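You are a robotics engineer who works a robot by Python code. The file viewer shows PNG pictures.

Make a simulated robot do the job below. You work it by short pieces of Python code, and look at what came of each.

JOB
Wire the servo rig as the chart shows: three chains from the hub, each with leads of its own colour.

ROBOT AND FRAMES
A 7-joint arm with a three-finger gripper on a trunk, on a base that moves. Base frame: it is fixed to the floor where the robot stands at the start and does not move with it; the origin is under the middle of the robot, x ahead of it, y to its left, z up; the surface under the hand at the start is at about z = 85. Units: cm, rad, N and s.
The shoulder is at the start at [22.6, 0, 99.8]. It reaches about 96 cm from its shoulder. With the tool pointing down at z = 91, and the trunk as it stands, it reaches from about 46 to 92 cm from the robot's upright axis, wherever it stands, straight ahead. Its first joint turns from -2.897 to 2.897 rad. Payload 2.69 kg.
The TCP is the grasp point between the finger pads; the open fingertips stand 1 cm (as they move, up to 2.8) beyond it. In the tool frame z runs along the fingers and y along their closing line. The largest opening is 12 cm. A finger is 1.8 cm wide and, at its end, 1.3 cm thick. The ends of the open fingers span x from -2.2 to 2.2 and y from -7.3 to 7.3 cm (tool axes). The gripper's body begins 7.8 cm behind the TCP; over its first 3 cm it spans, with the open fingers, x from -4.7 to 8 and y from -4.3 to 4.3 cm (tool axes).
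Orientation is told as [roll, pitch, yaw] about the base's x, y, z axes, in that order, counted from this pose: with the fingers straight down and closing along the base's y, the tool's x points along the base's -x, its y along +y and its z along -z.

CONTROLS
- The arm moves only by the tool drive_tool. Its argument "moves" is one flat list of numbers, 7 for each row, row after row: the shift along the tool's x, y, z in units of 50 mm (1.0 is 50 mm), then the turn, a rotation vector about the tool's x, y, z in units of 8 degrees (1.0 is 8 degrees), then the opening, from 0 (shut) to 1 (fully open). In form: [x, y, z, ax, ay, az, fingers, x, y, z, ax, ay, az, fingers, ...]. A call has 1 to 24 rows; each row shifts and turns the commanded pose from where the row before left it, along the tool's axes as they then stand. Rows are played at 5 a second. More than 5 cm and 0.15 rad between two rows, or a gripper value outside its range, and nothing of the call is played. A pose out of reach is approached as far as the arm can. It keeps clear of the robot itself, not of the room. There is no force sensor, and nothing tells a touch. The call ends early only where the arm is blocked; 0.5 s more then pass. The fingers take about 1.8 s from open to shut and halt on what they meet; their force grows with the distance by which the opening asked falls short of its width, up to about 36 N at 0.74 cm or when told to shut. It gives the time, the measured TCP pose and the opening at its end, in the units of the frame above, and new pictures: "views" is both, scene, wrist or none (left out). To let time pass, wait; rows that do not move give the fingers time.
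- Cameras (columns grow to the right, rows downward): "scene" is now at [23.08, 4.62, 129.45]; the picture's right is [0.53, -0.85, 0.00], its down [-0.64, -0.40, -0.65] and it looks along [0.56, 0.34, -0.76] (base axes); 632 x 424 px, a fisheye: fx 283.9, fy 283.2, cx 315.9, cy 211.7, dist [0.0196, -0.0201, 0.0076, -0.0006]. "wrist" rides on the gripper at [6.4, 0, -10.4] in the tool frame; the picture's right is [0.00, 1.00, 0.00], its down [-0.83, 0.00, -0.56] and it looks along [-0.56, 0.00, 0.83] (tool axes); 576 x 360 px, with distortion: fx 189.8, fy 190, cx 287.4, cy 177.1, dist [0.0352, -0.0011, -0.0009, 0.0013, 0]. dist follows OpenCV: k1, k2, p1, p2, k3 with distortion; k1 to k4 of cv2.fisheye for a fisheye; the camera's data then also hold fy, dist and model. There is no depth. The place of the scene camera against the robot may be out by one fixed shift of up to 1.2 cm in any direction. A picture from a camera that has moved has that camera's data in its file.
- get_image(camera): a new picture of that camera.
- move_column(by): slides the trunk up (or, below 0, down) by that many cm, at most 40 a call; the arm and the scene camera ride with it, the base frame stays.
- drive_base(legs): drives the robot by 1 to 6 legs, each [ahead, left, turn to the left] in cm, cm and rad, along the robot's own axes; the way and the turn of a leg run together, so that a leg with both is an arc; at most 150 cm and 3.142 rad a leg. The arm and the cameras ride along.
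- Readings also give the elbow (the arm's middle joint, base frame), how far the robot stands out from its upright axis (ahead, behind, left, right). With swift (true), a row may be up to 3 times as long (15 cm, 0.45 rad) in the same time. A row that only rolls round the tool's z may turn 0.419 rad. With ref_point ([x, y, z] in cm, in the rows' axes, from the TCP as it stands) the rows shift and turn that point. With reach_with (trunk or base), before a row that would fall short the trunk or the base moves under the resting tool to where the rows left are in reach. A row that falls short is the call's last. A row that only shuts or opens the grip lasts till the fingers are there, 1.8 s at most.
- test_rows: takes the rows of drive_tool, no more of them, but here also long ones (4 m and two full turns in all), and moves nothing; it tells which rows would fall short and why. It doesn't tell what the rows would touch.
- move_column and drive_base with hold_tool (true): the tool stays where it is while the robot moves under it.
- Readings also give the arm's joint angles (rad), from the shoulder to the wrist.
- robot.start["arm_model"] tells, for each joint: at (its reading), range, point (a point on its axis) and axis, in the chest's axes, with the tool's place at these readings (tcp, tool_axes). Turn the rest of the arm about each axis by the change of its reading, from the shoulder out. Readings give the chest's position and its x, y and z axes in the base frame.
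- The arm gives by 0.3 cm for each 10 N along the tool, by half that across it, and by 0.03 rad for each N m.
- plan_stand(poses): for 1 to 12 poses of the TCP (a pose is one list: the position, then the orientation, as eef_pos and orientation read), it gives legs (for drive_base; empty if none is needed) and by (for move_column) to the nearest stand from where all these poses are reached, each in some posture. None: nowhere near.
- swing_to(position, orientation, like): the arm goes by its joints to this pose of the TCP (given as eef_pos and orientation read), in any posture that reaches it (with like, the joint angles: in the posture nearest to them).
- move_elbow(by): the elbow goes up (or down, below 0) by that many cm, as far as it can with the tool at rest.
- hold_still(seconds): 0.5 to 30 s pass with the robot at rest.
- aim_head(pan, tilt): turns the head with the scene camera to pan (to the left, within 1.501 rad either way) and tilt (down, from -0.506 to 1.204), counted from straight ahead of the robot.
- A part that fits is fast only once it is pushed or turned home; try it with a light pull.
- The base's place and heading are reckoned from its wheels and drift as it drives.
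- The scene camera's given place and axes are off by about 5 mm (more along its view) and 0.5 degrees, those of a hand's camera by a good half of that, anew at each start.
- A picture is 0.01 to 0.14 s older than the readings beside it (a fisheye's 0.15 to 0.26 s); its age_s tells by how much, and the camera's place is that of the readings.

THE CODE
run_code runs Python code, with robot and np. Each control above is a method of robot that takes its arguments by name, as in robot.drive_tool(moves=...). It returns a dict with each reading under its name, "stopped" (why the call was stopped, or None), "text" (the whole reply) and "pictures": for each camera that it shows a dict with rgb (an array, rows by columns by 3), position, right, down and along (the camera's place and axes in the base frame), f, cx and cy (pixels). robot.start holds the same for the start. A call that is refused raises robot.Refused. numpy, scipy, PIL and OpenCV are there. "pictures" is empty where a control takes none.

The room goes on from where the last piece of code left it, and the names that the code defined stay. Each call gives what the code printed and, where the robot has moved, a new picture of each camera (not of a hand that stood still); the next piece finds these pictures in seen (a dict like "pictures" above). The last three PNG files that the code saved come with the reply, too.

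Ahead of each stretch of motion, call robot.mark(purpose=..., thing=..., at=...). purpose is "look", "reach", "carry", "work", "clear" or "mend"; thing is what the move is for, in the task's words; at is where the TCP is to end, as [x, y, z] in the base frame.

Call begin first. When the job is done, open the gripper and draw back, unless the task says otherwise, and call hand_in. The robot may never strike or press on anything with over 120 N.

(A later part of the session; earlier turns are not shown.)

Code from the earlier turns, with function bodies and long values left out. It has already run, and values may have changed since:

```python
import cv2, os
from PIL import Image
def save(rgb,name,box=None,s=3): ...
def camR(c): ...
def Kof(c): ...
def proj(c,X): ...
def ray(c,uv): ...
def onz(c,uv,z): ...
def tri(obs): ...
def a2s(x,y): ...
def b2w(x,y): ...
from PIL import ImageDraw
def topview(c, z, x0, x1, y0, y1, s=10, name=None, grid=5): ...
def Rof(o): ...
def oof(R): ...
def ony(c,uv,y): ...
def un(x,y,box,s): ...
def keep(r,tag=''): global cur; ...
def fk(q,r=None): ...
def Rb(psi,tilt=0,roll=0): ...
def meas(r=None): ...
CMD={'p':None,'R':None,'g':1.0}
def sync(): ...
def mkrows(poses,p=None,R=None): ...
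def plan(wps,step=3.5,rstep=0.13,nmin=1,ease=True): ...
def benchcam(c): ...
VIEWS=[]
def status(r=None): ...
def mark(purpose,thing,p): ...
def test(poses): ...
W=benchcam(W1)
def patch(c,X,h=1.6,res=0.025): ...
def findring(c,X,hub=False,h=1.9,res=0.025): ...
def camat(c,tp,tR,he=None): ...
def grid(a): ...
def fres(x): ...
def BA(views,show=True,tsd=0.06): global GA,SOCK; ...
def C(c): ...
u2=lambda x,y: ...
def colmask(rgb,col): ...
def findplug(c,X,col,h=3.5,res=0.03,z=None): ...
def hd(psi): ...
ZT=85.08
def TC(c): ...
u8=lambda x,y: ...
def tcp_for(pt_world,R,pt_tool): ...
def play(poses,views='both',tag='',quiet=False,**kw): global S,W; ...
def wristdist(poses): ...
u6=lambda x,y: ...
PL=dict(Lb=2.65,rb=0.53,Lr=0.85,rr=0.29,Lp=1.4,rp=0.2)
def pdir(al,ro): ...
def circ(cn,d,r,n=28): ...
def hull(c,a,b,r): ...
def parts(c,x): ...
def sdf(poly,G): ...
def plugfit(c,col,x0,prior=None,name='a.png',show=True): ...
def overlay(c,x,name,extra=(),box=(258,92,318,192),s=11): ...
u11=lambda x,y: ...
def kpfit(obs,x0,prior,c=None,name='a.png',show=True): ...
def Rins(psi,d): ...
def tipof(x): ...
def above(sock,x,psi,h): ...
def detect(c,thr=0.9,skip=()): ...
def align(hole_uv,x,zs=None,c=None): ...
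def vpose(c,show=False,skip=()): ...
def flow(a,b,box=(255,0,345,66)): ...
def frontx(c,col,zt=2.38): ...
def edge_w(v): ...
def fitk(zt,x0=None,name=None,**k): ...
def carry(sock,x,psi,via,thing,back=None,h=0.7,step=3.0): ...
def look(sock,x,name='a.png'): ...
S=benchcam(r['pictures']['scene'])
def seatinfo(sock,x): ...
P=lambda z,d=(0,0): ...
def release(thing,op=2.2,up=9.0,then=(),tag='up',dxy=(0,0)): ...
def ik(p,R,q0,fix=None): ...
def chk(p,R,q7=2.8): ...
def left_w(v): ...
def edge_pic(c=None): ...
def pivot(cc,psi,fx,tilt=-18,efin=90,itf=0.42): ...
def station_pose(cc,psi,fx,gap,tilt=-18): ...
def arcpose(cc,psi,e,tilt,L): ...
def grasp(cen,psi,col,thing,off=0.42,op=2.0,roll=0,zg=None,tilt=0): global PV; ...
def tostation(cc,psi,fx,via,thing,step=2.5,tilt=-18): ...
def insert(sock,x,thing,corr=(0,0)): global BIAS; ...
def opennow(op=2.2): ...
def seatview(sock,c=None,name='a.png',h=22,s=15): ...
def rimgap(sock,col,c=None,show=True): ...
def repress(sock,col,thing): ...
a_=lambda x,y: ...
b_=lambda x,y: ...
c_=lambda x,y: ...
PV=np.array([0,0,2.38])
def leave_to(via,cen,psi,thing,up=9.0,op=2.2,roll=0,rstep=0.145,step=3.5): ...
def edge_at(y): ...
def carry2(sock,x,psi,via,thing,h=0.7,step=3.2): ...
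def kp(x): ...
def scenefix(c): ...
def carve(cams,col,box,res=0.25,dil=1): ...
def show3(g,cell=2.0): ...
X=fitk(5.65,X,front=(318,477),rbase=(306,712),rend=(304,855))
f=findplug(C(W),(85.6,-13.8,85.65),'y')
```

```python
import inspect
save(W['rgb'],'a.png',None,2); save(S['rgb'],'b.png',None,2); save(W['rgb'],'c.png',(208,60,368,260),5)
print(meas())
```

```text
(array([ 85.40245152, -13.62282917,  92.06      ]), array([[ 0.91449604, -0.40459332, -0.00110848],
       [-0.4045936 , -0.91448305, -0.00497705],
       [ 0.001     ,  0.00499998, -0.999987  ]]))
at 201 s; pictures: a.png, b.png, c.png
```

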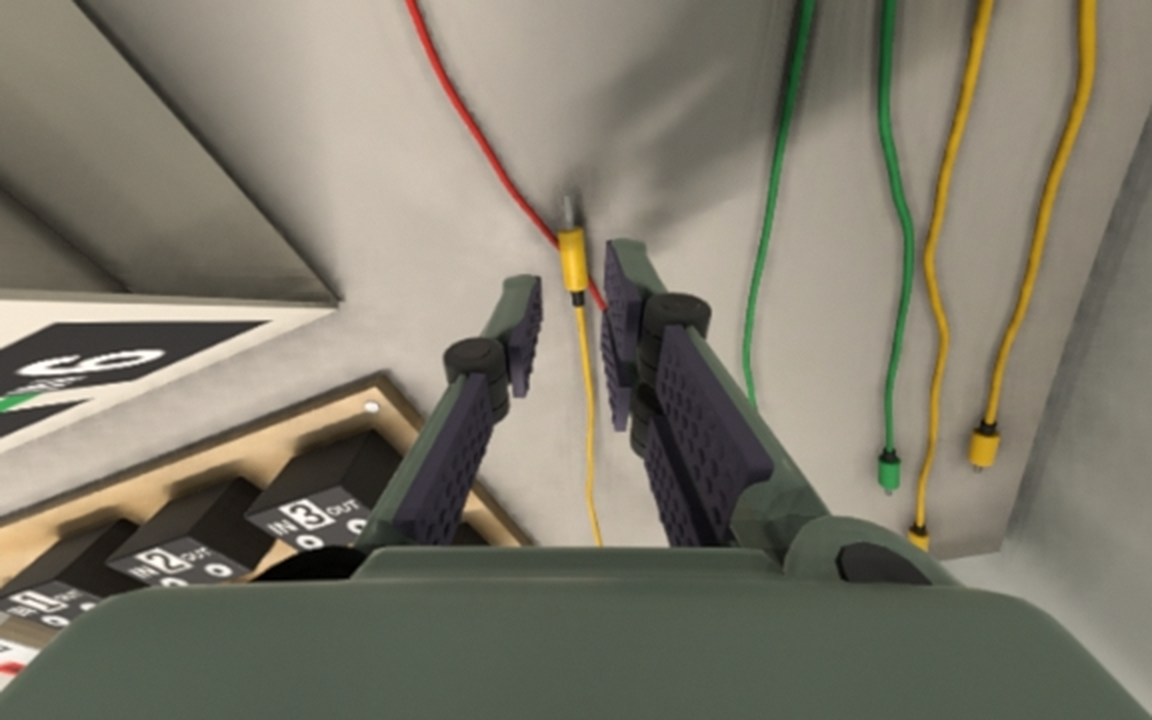

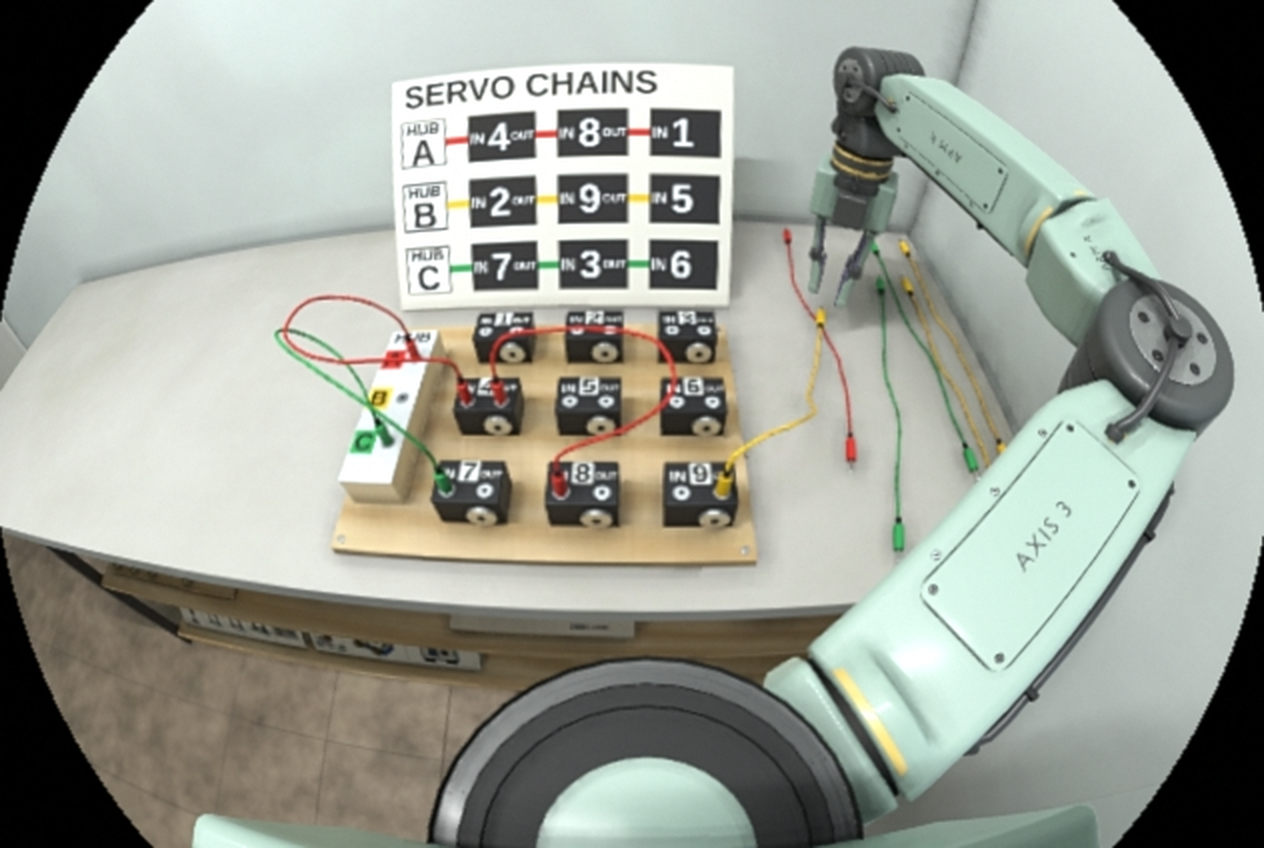

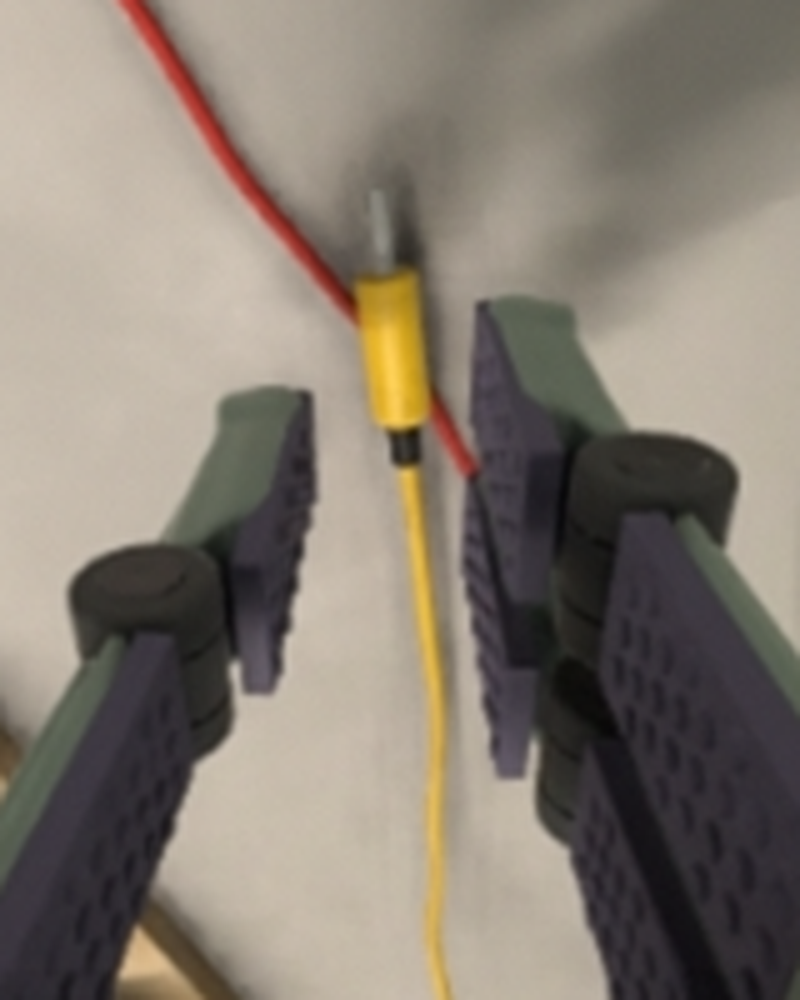

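```python
for z in (85.62,85.96): print(findplug(C(W),(85.4,-13.6,z),'y'))
Sf=scenefix(S)
u=proj(Sf,[85.5,-13.6,85.8])[0]; print(u)
save(S['rgb'],'b.png',(int(u[0])-25,int(u[1])-25,int(u[0])+25,int(u[1])+25),18)
topview(C(W),85.6,78,94,-22,-6,s=55,name='a.png',grid=2)
print([ (i,v['tag'],v['tp'].round(1).tolist()) for i,v in enumerate(VIEWS)][-8:])
```

```text
(array([ 85.420105  , -13.67400865,  85.62      ]), np.float64(163.7610561368707), np.float64(2.6779720678093786), np.float64(1.0607607893633872))
(array([ 85.52562258, -13.72175161,  85.96      ]), np.float64(163.7070743004141), np.float64(2.628056557743895), np.float64(1.0330699351033619))
[409.04830574 158.64970098]
[(88, 'st0', [63.6, -4.3, 88.7]), (89, 'pv', [63.5, -1.3, 90.8]), (90, 'pre9out', [58.0, 2.7, 96.3]), (91, 'in1', [58.0, 2.8, 95.1]), (92, 'in2', [58.0, 2.8, 94.4]), (93, 'pull', [58.0, 2.7, 94.4]), (94, 'open', [58.0, 2.7, 94.4]), (95, 'pre', [85.4, -13.6, 92.1])]
at 201 s; pictures: b.png, a.png
```

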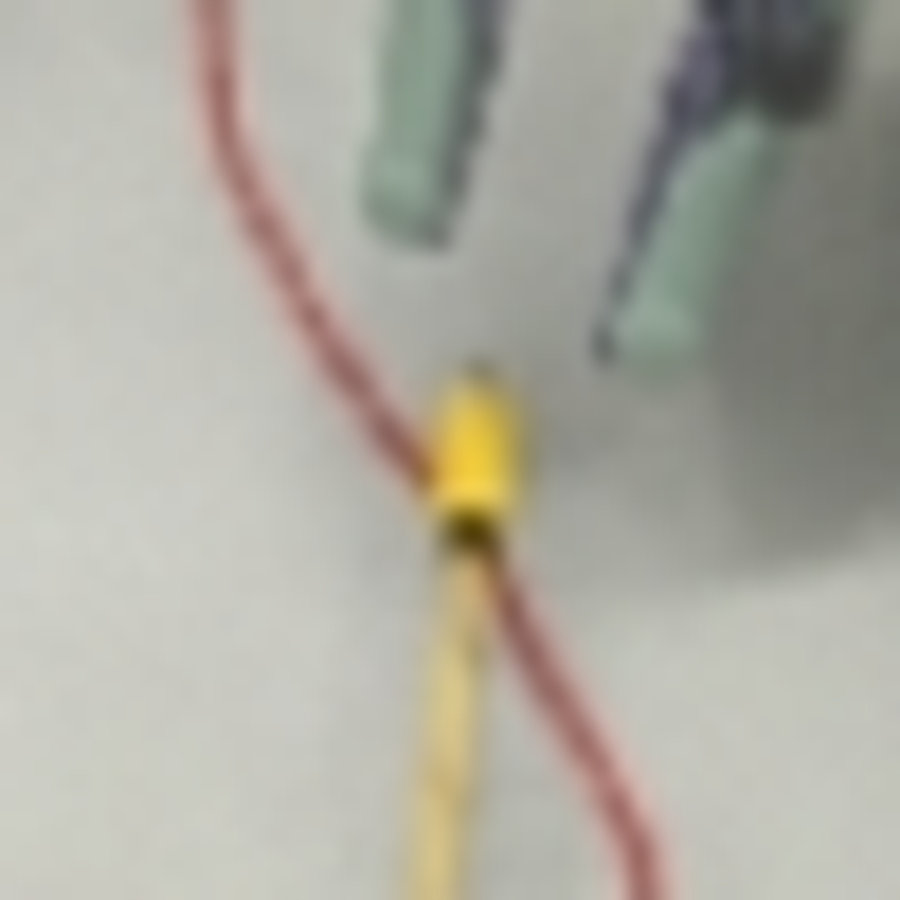

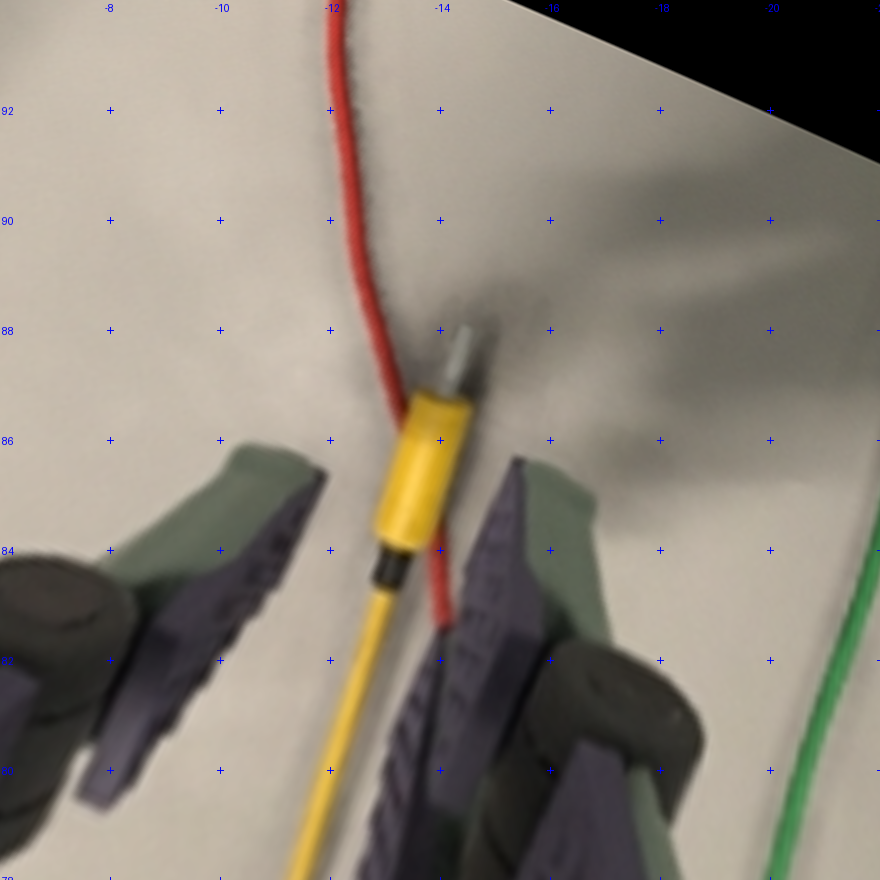

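```python
fx=grasp((85.53,-13.72),-16.3,'y','yellow lead, plug for 5 IN',zg=88.33,tilt=-10)
overlay(W,[fx,0,PV[2],90,0],'b.png',box=(258,92,318,192))
```

```text
t 201.9 p [ 85.47 -13.7   88.53] dp [-0.05  0.02  0.16] drot [ 0.04 -0.14 -0.12] grip 2.25 q [1.002, 1.819, -1.655, 1.199, -1.229, 1.744, 0.48] elbow [ 53. -18. 110.] stopped None
t 203.4 p [ 85.48 -13.66  88.31] dp [-0.05  0.06  0.06] drot [ 0.04 -0.14 -0.12] grip 1.06 q [1.004, 1.817, -1.655, 1.204, -1.229, 1.74, 0.482] elbow [ 54. -18. 110.] stopped None
front x 1.96 TCP z 88.31
at 203 s; pictures: scene, wrist, a.png, b.png
```

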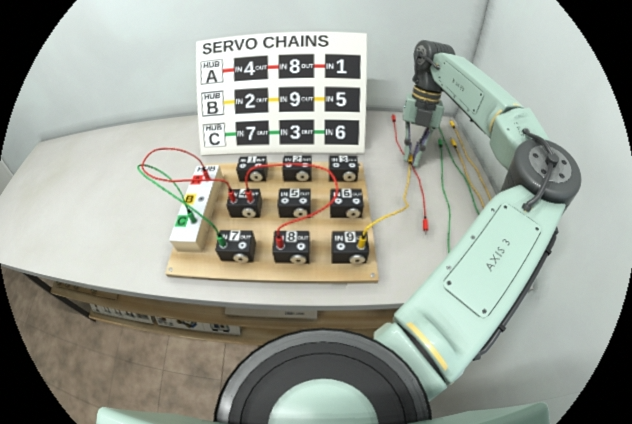

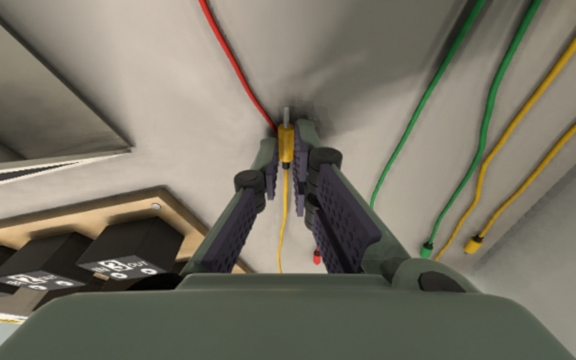

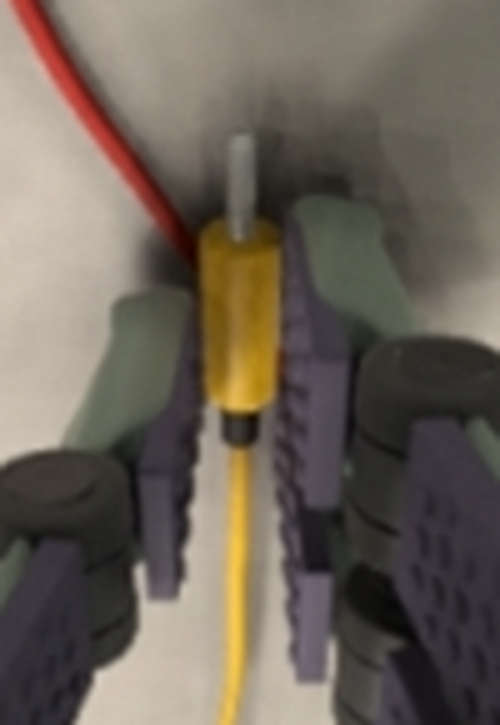

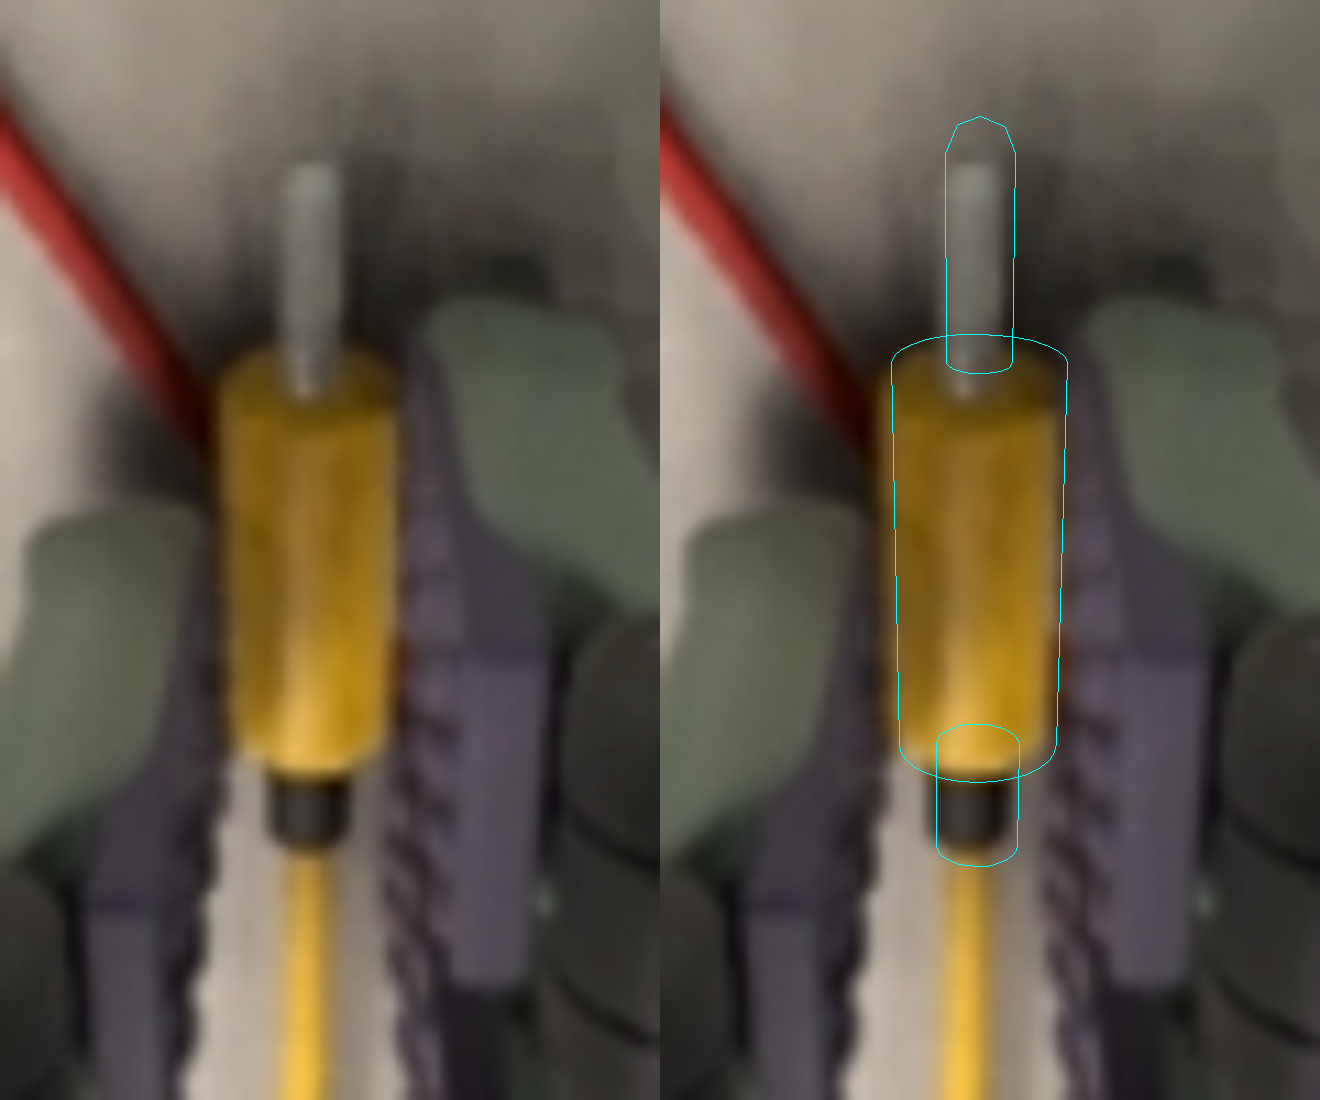

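```python
idx=[i for i,v in enumerate(VIEWS) if v['tag']=='grip']; print(idx)
ims=[np.array(Image.fromarray(np.asarray(VIEWS[i]['rgb'],np.uint8)).crop((273,100,301,175)).resize((28*12,75*12),Image.BICUBIC)) for i in idx[-4:]]
Image.fromarray(np.hstack(ims)).save('a.png')
for i in idx[-4:]: print(i,VIEWS[i]['tp'].round(2),VIEWS[i]['grip'])
```

```text
[5, 22, 36, 47, 60, 71, 87, 97]
60 [86.28 43.84 88.01] 1.08
71 [67.64 53.37 87.93] 1.06
87 [59.04 -8.46 87.93] 1.09
97 [ 85.48 -13.66  88.31] 1.06
at 203 s; pictures: a.png
```

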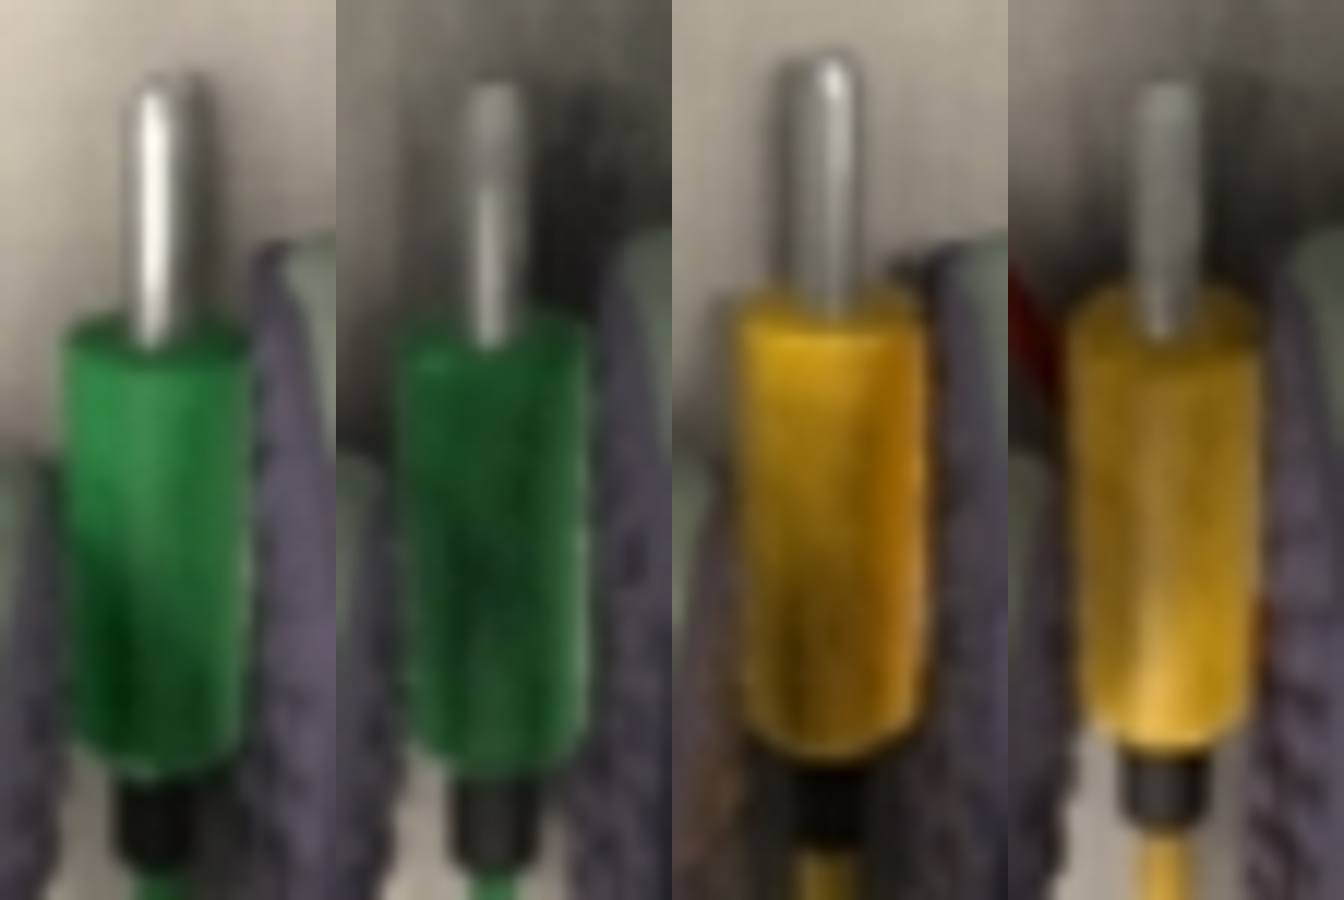

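```python
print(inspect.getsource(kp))
def prof(i,col):
    c=VIEWS[i]; a=np.asarray(c['rgb'],float); m=colmask(c['rgb'],col)
    cx=(m[135:150,275:300].mean(0)*np.arange(275,300)).sum()/m[135:150,275:300].mean(0).sum()
    f=lambda x:cv2.remap(a.astype(np.float32),np.full((1,80),x,np.float32),np.arange(100,180,dtype=np.float32)[None],cv2.INTER_LINEAR)[0]
    return cx,f(cx),(f(cx-4.3)+f(cx+4.3))/2
import matplotlib
```

```text
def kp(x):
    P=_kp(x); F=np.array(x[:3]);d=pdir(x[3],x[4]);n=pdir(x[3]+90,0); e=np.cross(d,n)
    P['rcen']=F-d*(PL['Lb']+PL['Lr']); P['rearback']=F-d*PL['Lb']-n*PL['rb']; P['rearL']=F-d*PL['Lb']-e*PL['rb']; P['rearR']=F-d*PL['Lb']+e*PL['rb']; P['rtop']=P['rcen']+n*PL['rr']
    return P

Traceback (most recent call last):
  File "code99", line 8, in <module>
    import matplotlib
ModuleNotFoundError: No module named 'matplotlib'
at 203 s; pictures: none, as the robot has not moved
```

```python
def ov2(c,x,box=(273,100,301,175),s=12):
    im=Image.fromarray(np.asarray(c['rgb'],np.uint8)).crop(box).resize(((box[2]-box[0])*s,(box[3]-box[1])*s),Image.BICUBIC); d=ImageDraw.Draw(im)
    f=lambda q:[tuple(t) for t in (np.array(q)-box[:2]+.5)*s]
    for q in parts(TC(c),x): d.line(f(np.vstack([q,q[:1]])),fill=(0,255,255))
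    q=proj(TC(c),circ(np.array(x[:3]),pdir(x[3],x[4]),PL['rb'])); d.line(f(np.vstack([q,q[:1]])),fill=(255,0,255))
    return np.array(im)
ims=[ov2(VIEWS[87],[1.96,-0.01,2.32,90,0])]
for al in (94,99,104):
    zf=2.36-1.85*np.sin(np.radians(al-90)); F=onz(TC(W),[273+163/12-.5,100+326/12-.5],zf)[0]; print(al,F.round(2)); ims.append(ov2(W,[F[0],F[1],zf,al,0]))
Image.fromarray(np.hstack(ims)).save('a.png')
```

```text
94 [ 1.83 -0.03  2.23]
99 [ 1.89 -0.03  2.07]
104 [ 1.94 -0.03  1.91]
at 203 s; pictures: a.png
```

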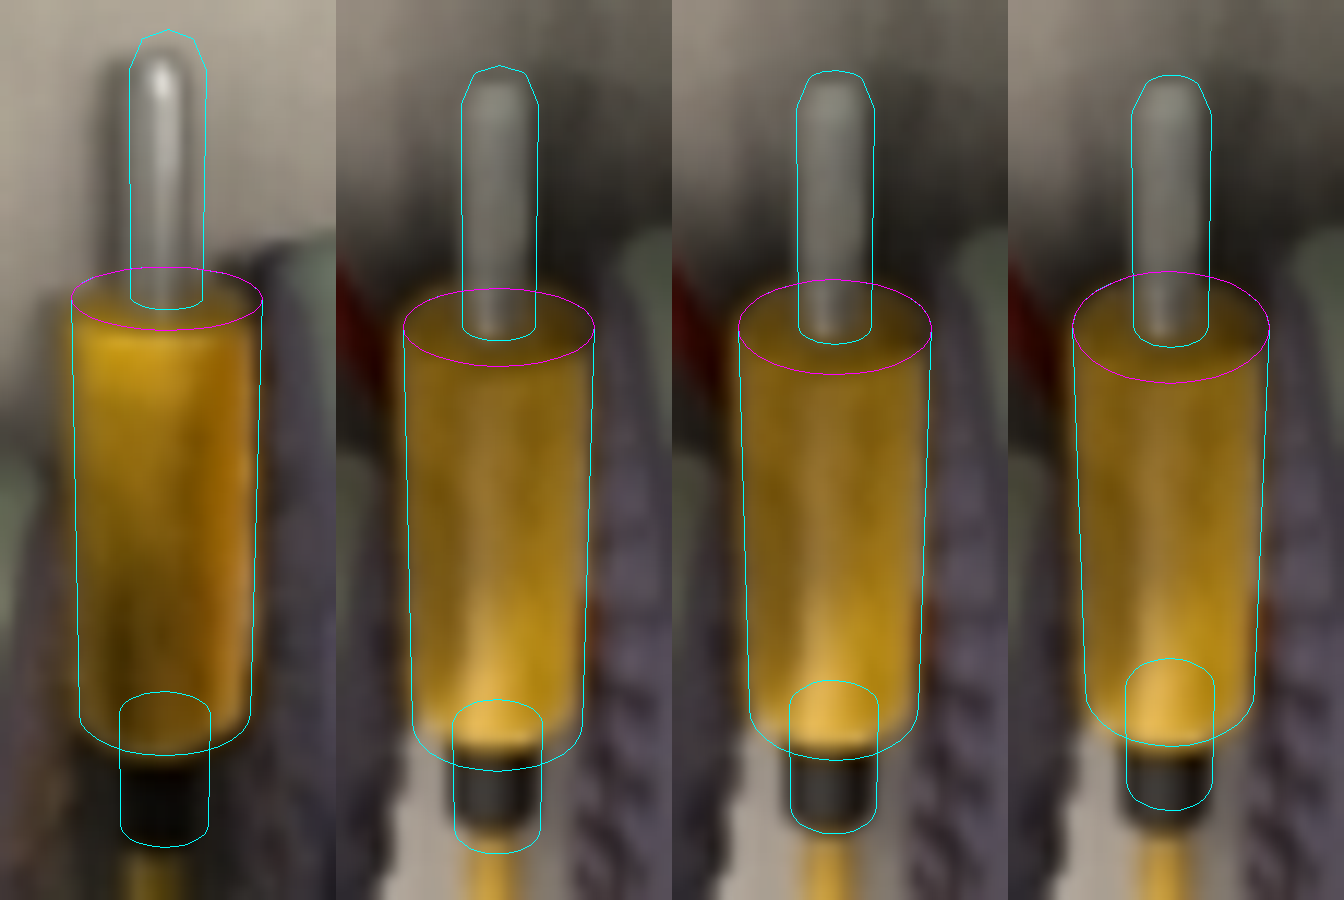

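```python
def crop(c,box,s=12): return np.array(Image.fromarray(np.asarray(c['rgb'],np.uint8)).crop(box).resize(((box[2]-box[0])*s,(box[3]-box[1])*s),Image.BICUBIC))
def ovw(c,F,hdg,pitch,box,s=12):
    d=hd(hdg)*np.cos(np.radians(pitch))+[0,0,np.sin(np.radians(pitch))]
    Ft=c['tR'].T@(F-c['tp']); dt=c['tR'].T@d
    return ov2(c,[*Ft,np.degrees(np.arctan2(dt[0],dt[2])),np.degrees(np.arcsin(dt[1]))],box,s)
ims=[]
for z,pt in ((85.96,0),(85.7,-10)):
    F=onz(C(VIEWS[95]),[208+388/5-.5,60+279/5-.5],z)[0]; print(F)
    ims+=[ovw(VIEWS[95],F,-16.3,pt,(272,90,300,165)),ovw(VIEWS[96],F,-16.3,pt,(273,100,301,175))]
Image.fromarray(np.hstack(ims)).save('a.png')
```

```text
[ 86.79050302 -14.12718225  85.96      ]
[ 86.72336853 -14.09633769  85.7       ]
at 203 s; pictures: a.png
```

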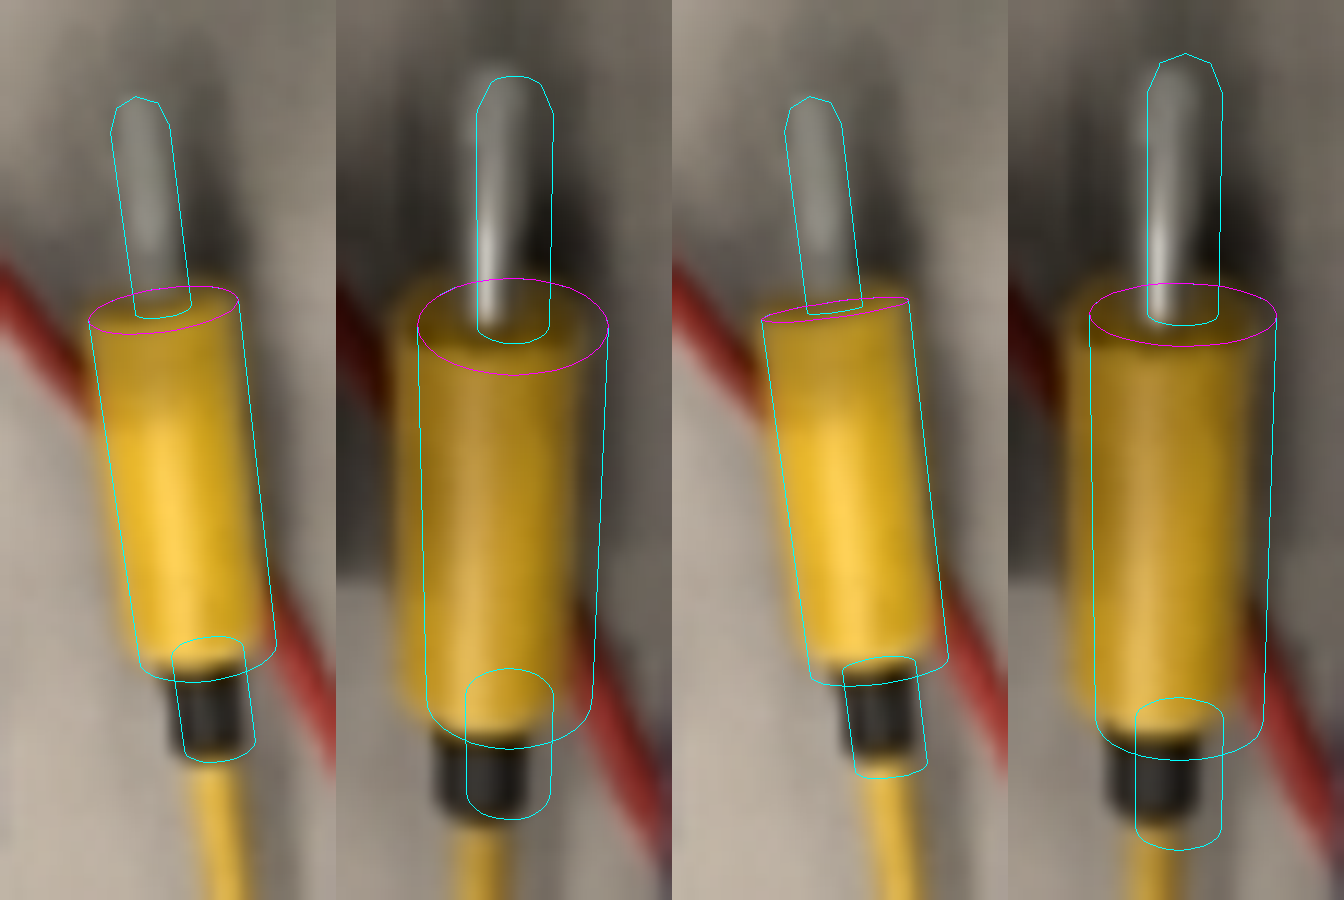

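```python
sync(); R=Rb(-16.3,-1); cen=np.array([85.53,-13.70,85.97]); g=tcp_for(cen,R,[0.42,0,2.36]); mark('mend','yellow lead, plug for 5 IN (straighten the grip)',g)
p,R1=CMD['p'].copy(),CMD['R']; Rm=Rb(-16.3,-5.5)
play([(p,R1,1.6/12),(tcp_for(cen,Rm,[0.42,0,2.36]),Rm,1.6/12),(g-[0,0,0.04],R,1.6/12),(g-[0,0,0.04],R,1.6/12),(g-[0,0,0.04],R,0.6/12),(g-[0,0,0.04],R,0.6/12)],tag='grip',views='wrist')
PV=np.array([0,0,np.clip(2.36+meas()[0][2]-g[2],2.28,2.55)]); fx=frontx(W,'y',PV[2]); print(fx,PV)
Image.fromarray(np.hstack([crop(VIEWS[87],(273,100,301,175)),crop(W,(273,100,301,175)),ov2(W,[fx-0.05,-0.03,PV[2],90,0])])).save('a.png')
```

```text
t 205.6 p [ 85.22 -13.61  88.28] dp [ 0.05 -0.01 -0.02] drot [-0.06  0.26 -0.18] grip 1.12 q [1.121, 1.836, -1.618, 1.412, -1.295, 1.581, 0.567] elbow [ 50. -21. 111.] stopped None
1.6694634437131537 [0.         0.         2.30302943]
at 206 s; pictures: scene, wrist, a.png
```

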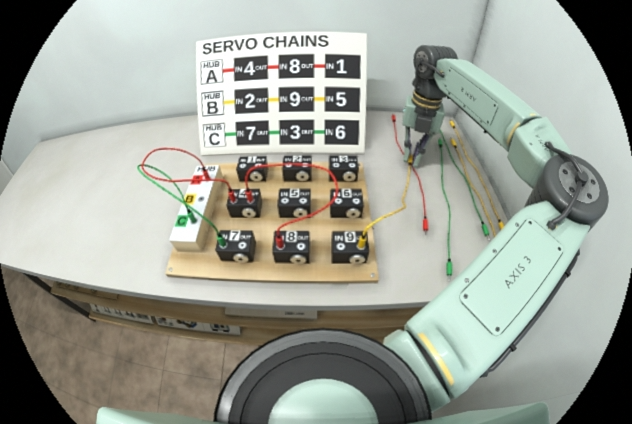

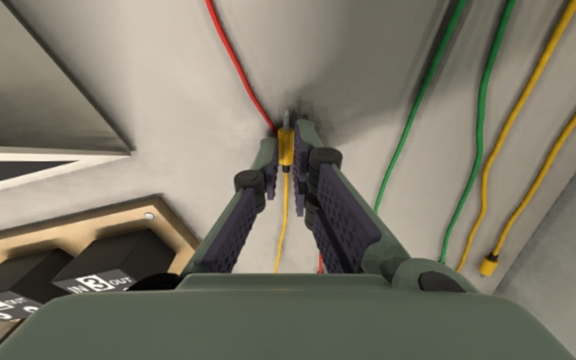

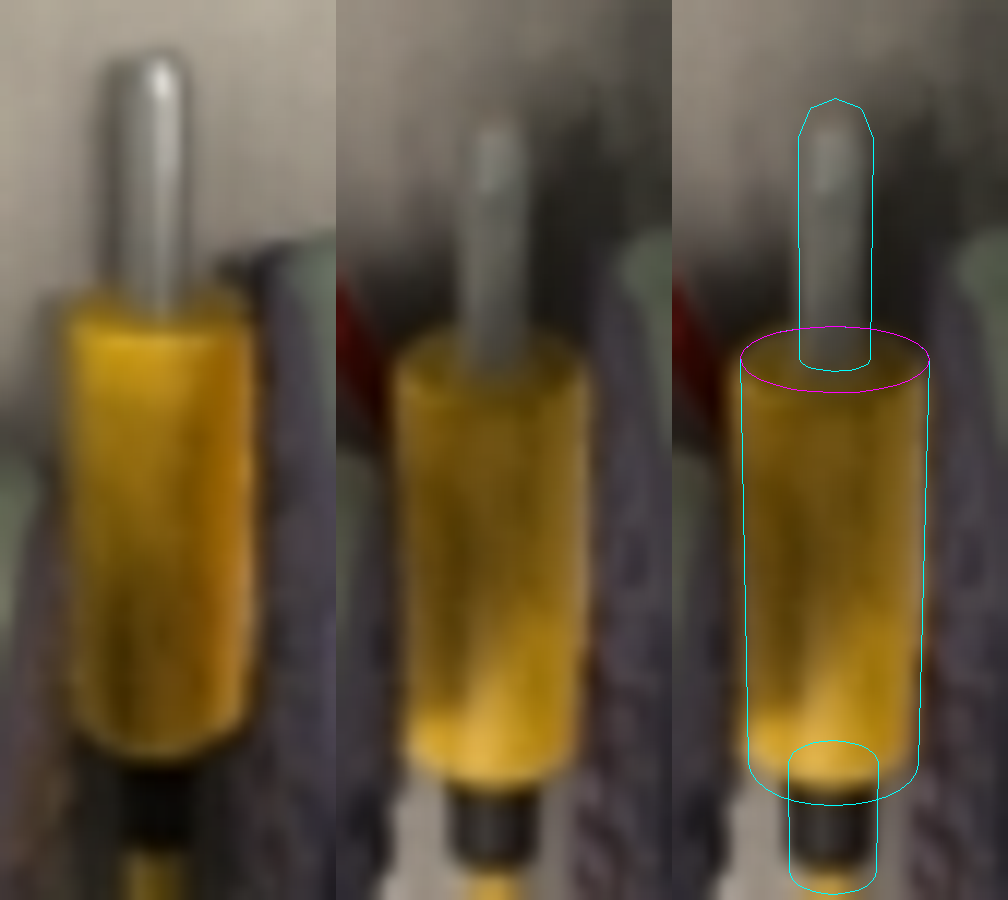

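```python
def station_pose(cc,psi,fx,gap,tilt=-18,da=0):
    L=fx+0.03+1.2; a=np.radians(da)
    tp=np.array([L*np.cos(a),-0.04,PV[2]-L*np.sin(a)]); R=Rb(psi,tilt); return tcp_for(np.array(cc)-gap*hd(psi),R,tp),R
def tostation(cc,psi,fx,via,thing,step=2.5,tilt=-18,da=0):
    p1,Rs=station_pose(cc,psi,fx,0.55,tilt,da); sync(); mark('work',thing+' (stand it upright in the grip)',p1)
    pp=plan([(np.array(v[0],float),Rb(*v[1:]),None) for v in via]+[(p1-0.4*hd(psi)+[0,0,1.1],Rs,None),(p1,Rs,None)],step=step,rstep=0.145); print(len(pp),wristdist(pp))
    play(pp,tag='st0'); save(W['rgb'],'b.png',(208,40,368,225),4)
    p,R=meas(); L=fx+1.23; a=np.radians(da); print('tip centre',(p+R@[L*np.cos(a),-.04,PV[2]-L*np.sin(a)]).round(2),np.round(cc,2),'edge in picture',edge_pic().round(2))
def pivot(cc,psi,fx,tilt=-18,efin=90,itf=0.42,da=0,drop=0.12):
    sync(); g=CMD['g']; L=fx+0.03+1.2; t0=-tilt-da; cc=np.array(cc,float)
    pp=[arcpose(cc,psi,t0,tilt,L+0.05)+(g,),arcpose(cc,psi,t0,tilt,L-itf)+(g,)]
    for e,i in ((t0+3,itf+.03),(t0+9,itf+.03),(36,itf),(46,.34),(57,.26),(68,.2),(80,.18),(efin,.18)):
        pp.append(arcpose(cc-[0,0,min(drop,drop*(e-t0)/35)],psi,e,tilt*max(0,90-e)/(90-t0),L-i)+(g,))
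    play(pp,tag='pv',views='both')
    ztip=W['tp'][2]-ZT-0.03; print('tip z in tool',ztip.round(2),'tip x',((cc-W['tp'])@hd(psi)).round(2)); return ztip
fx=1.72; PV=np.array([0,0,2.36])
cc=np.array([73.8,-1.42,ZT+0.58])
tostation(cc,90,fx,[((85.0,-13.4,90.6),-14,-1),((79,-9.5,92),40,-10)],'yellow lead, plug for 5 IN',tilt=-22,da=5)
overlay(W,[fx-0.05,-0.03,2.2,95,0],'a.png')
u=proj(scenefix(S),cc)[0]; save(S['rgb'],'c.png',(int(u[0])-20,int(u[1])-30,int(u[0])+40,int(u[1])+20),14)
```

```text
19 (np.float64(43.3), np.float64(59.7))
t 209.9 p [73.8  -3.75 88.81] dp [-0.04  0.16  0.1 ] drot [0.29 0.11 0.01] grip 1.12 q [1.161, 1.902, -1.524, 2.047, -1.494, 1.759, -0.7] elbow [ 49. -20. 113.] stopped None
tip centre [73.75 -1.8  85.76] [73.8  -1.42 85.66] edge in picture [73.76 -1.2  86.15]
at 210 s; pictures: scene, wrist, b.png, a.png, c.png
```

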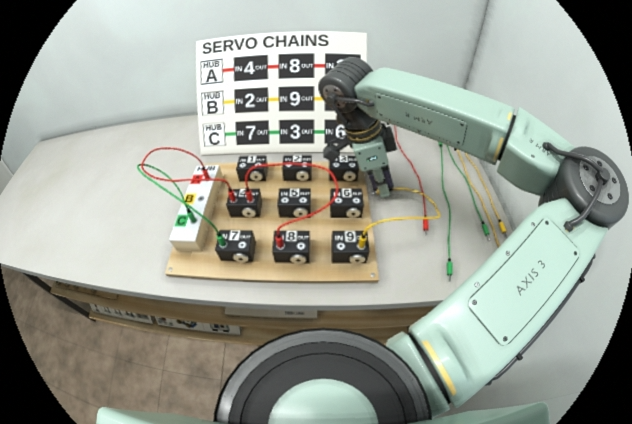

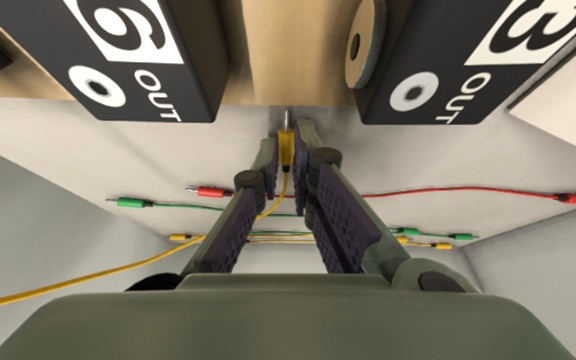

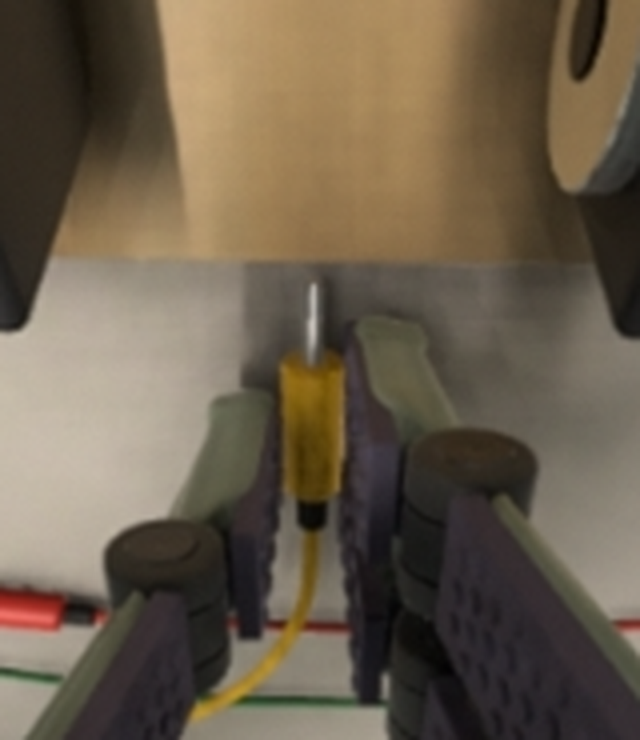

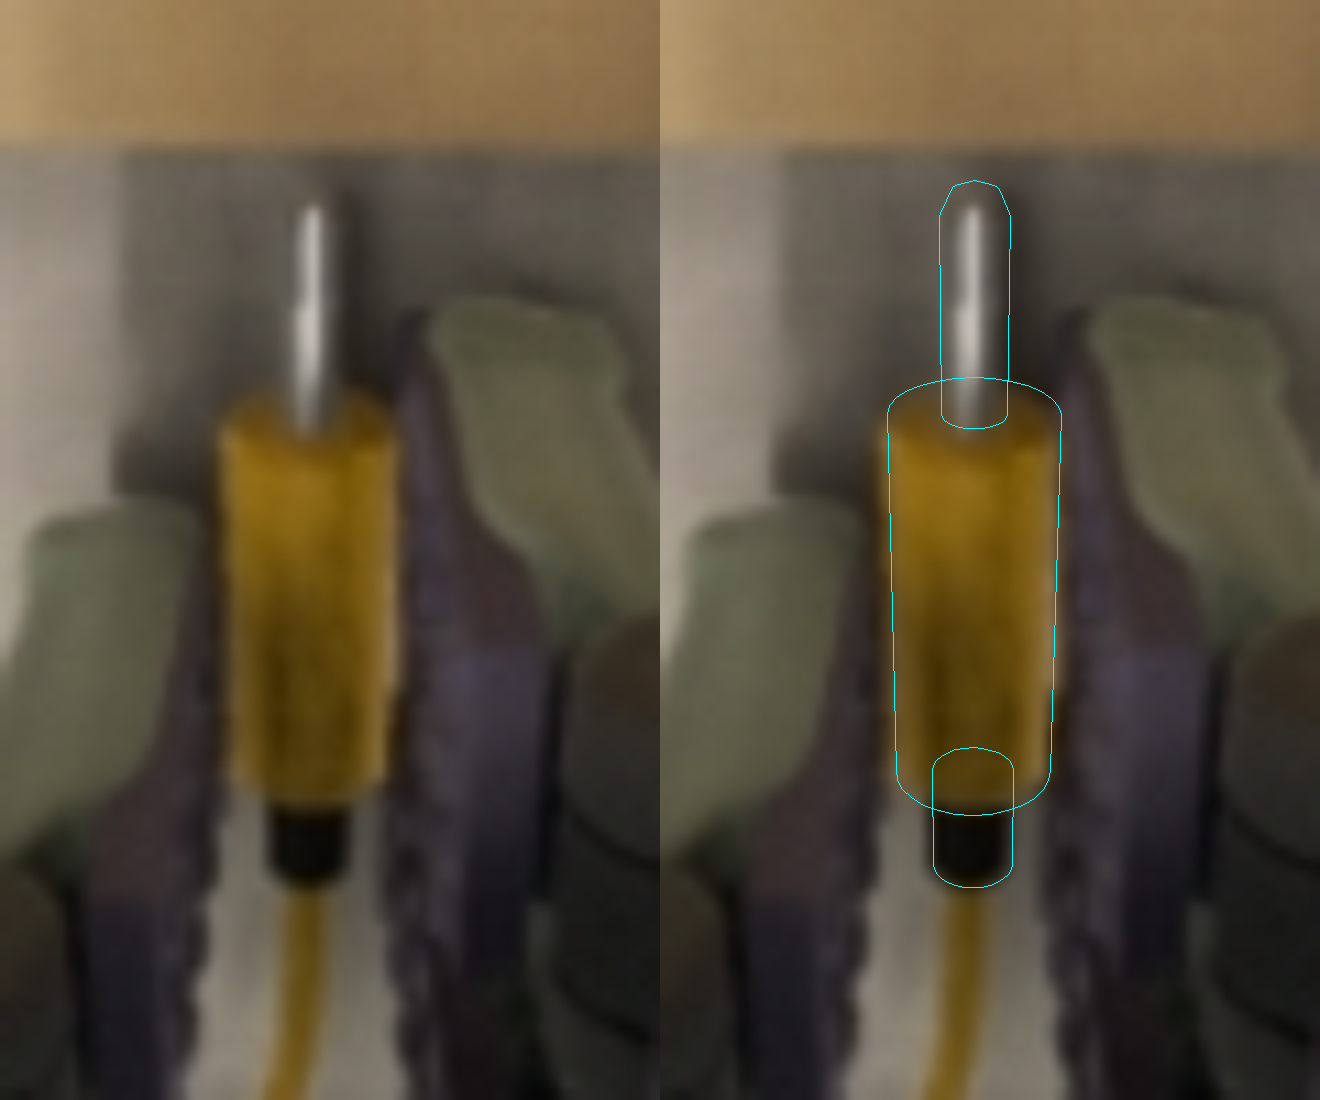

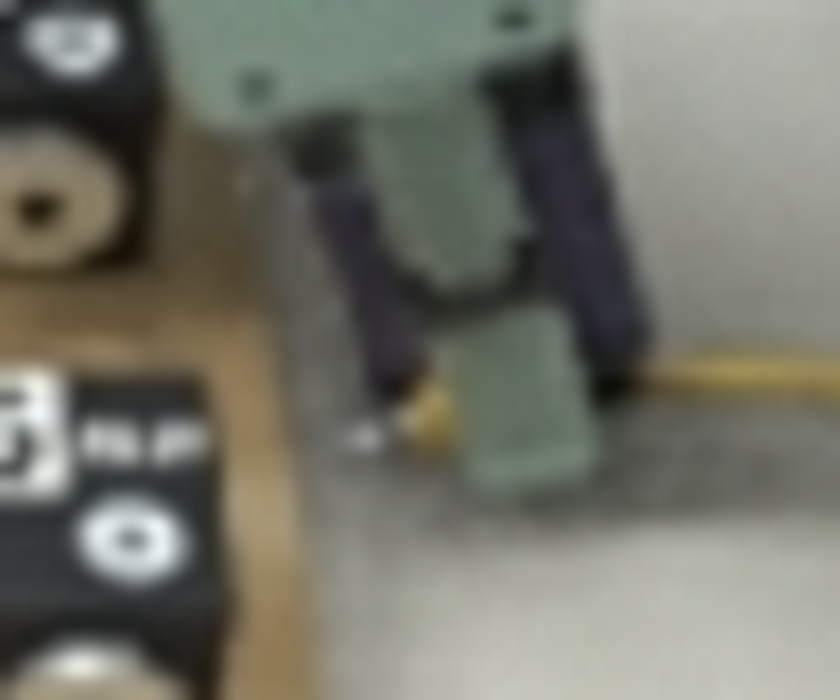

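```python
e=edge_at(260.5); print(e); fx=1.69
cc=np.array([73.8,e[1]-0.2,ZT+0.55]); zt=pivot(cc,90,fx,tilt=-22,itf=0.39,da=5,drop=0.22); overlay(W,X,'a.png')
```

```text
[73.76753779 -1.16915145 86.15      ]
t 212.4 p [73.89 -1.62 90.62] dp [ 0.09 -0.25  0.11] drot [-0.06 -0.4  -0.05] grip 1.07 q [1.272, 1.773, -1.367, 1.983, -1.309, 1.677, -0.822] elbow [ 45. -23. 110.] stopped None
tip z in tool 5.51 tip x 0.25
at 212 s; pictures: scene, wrist, a.png
```

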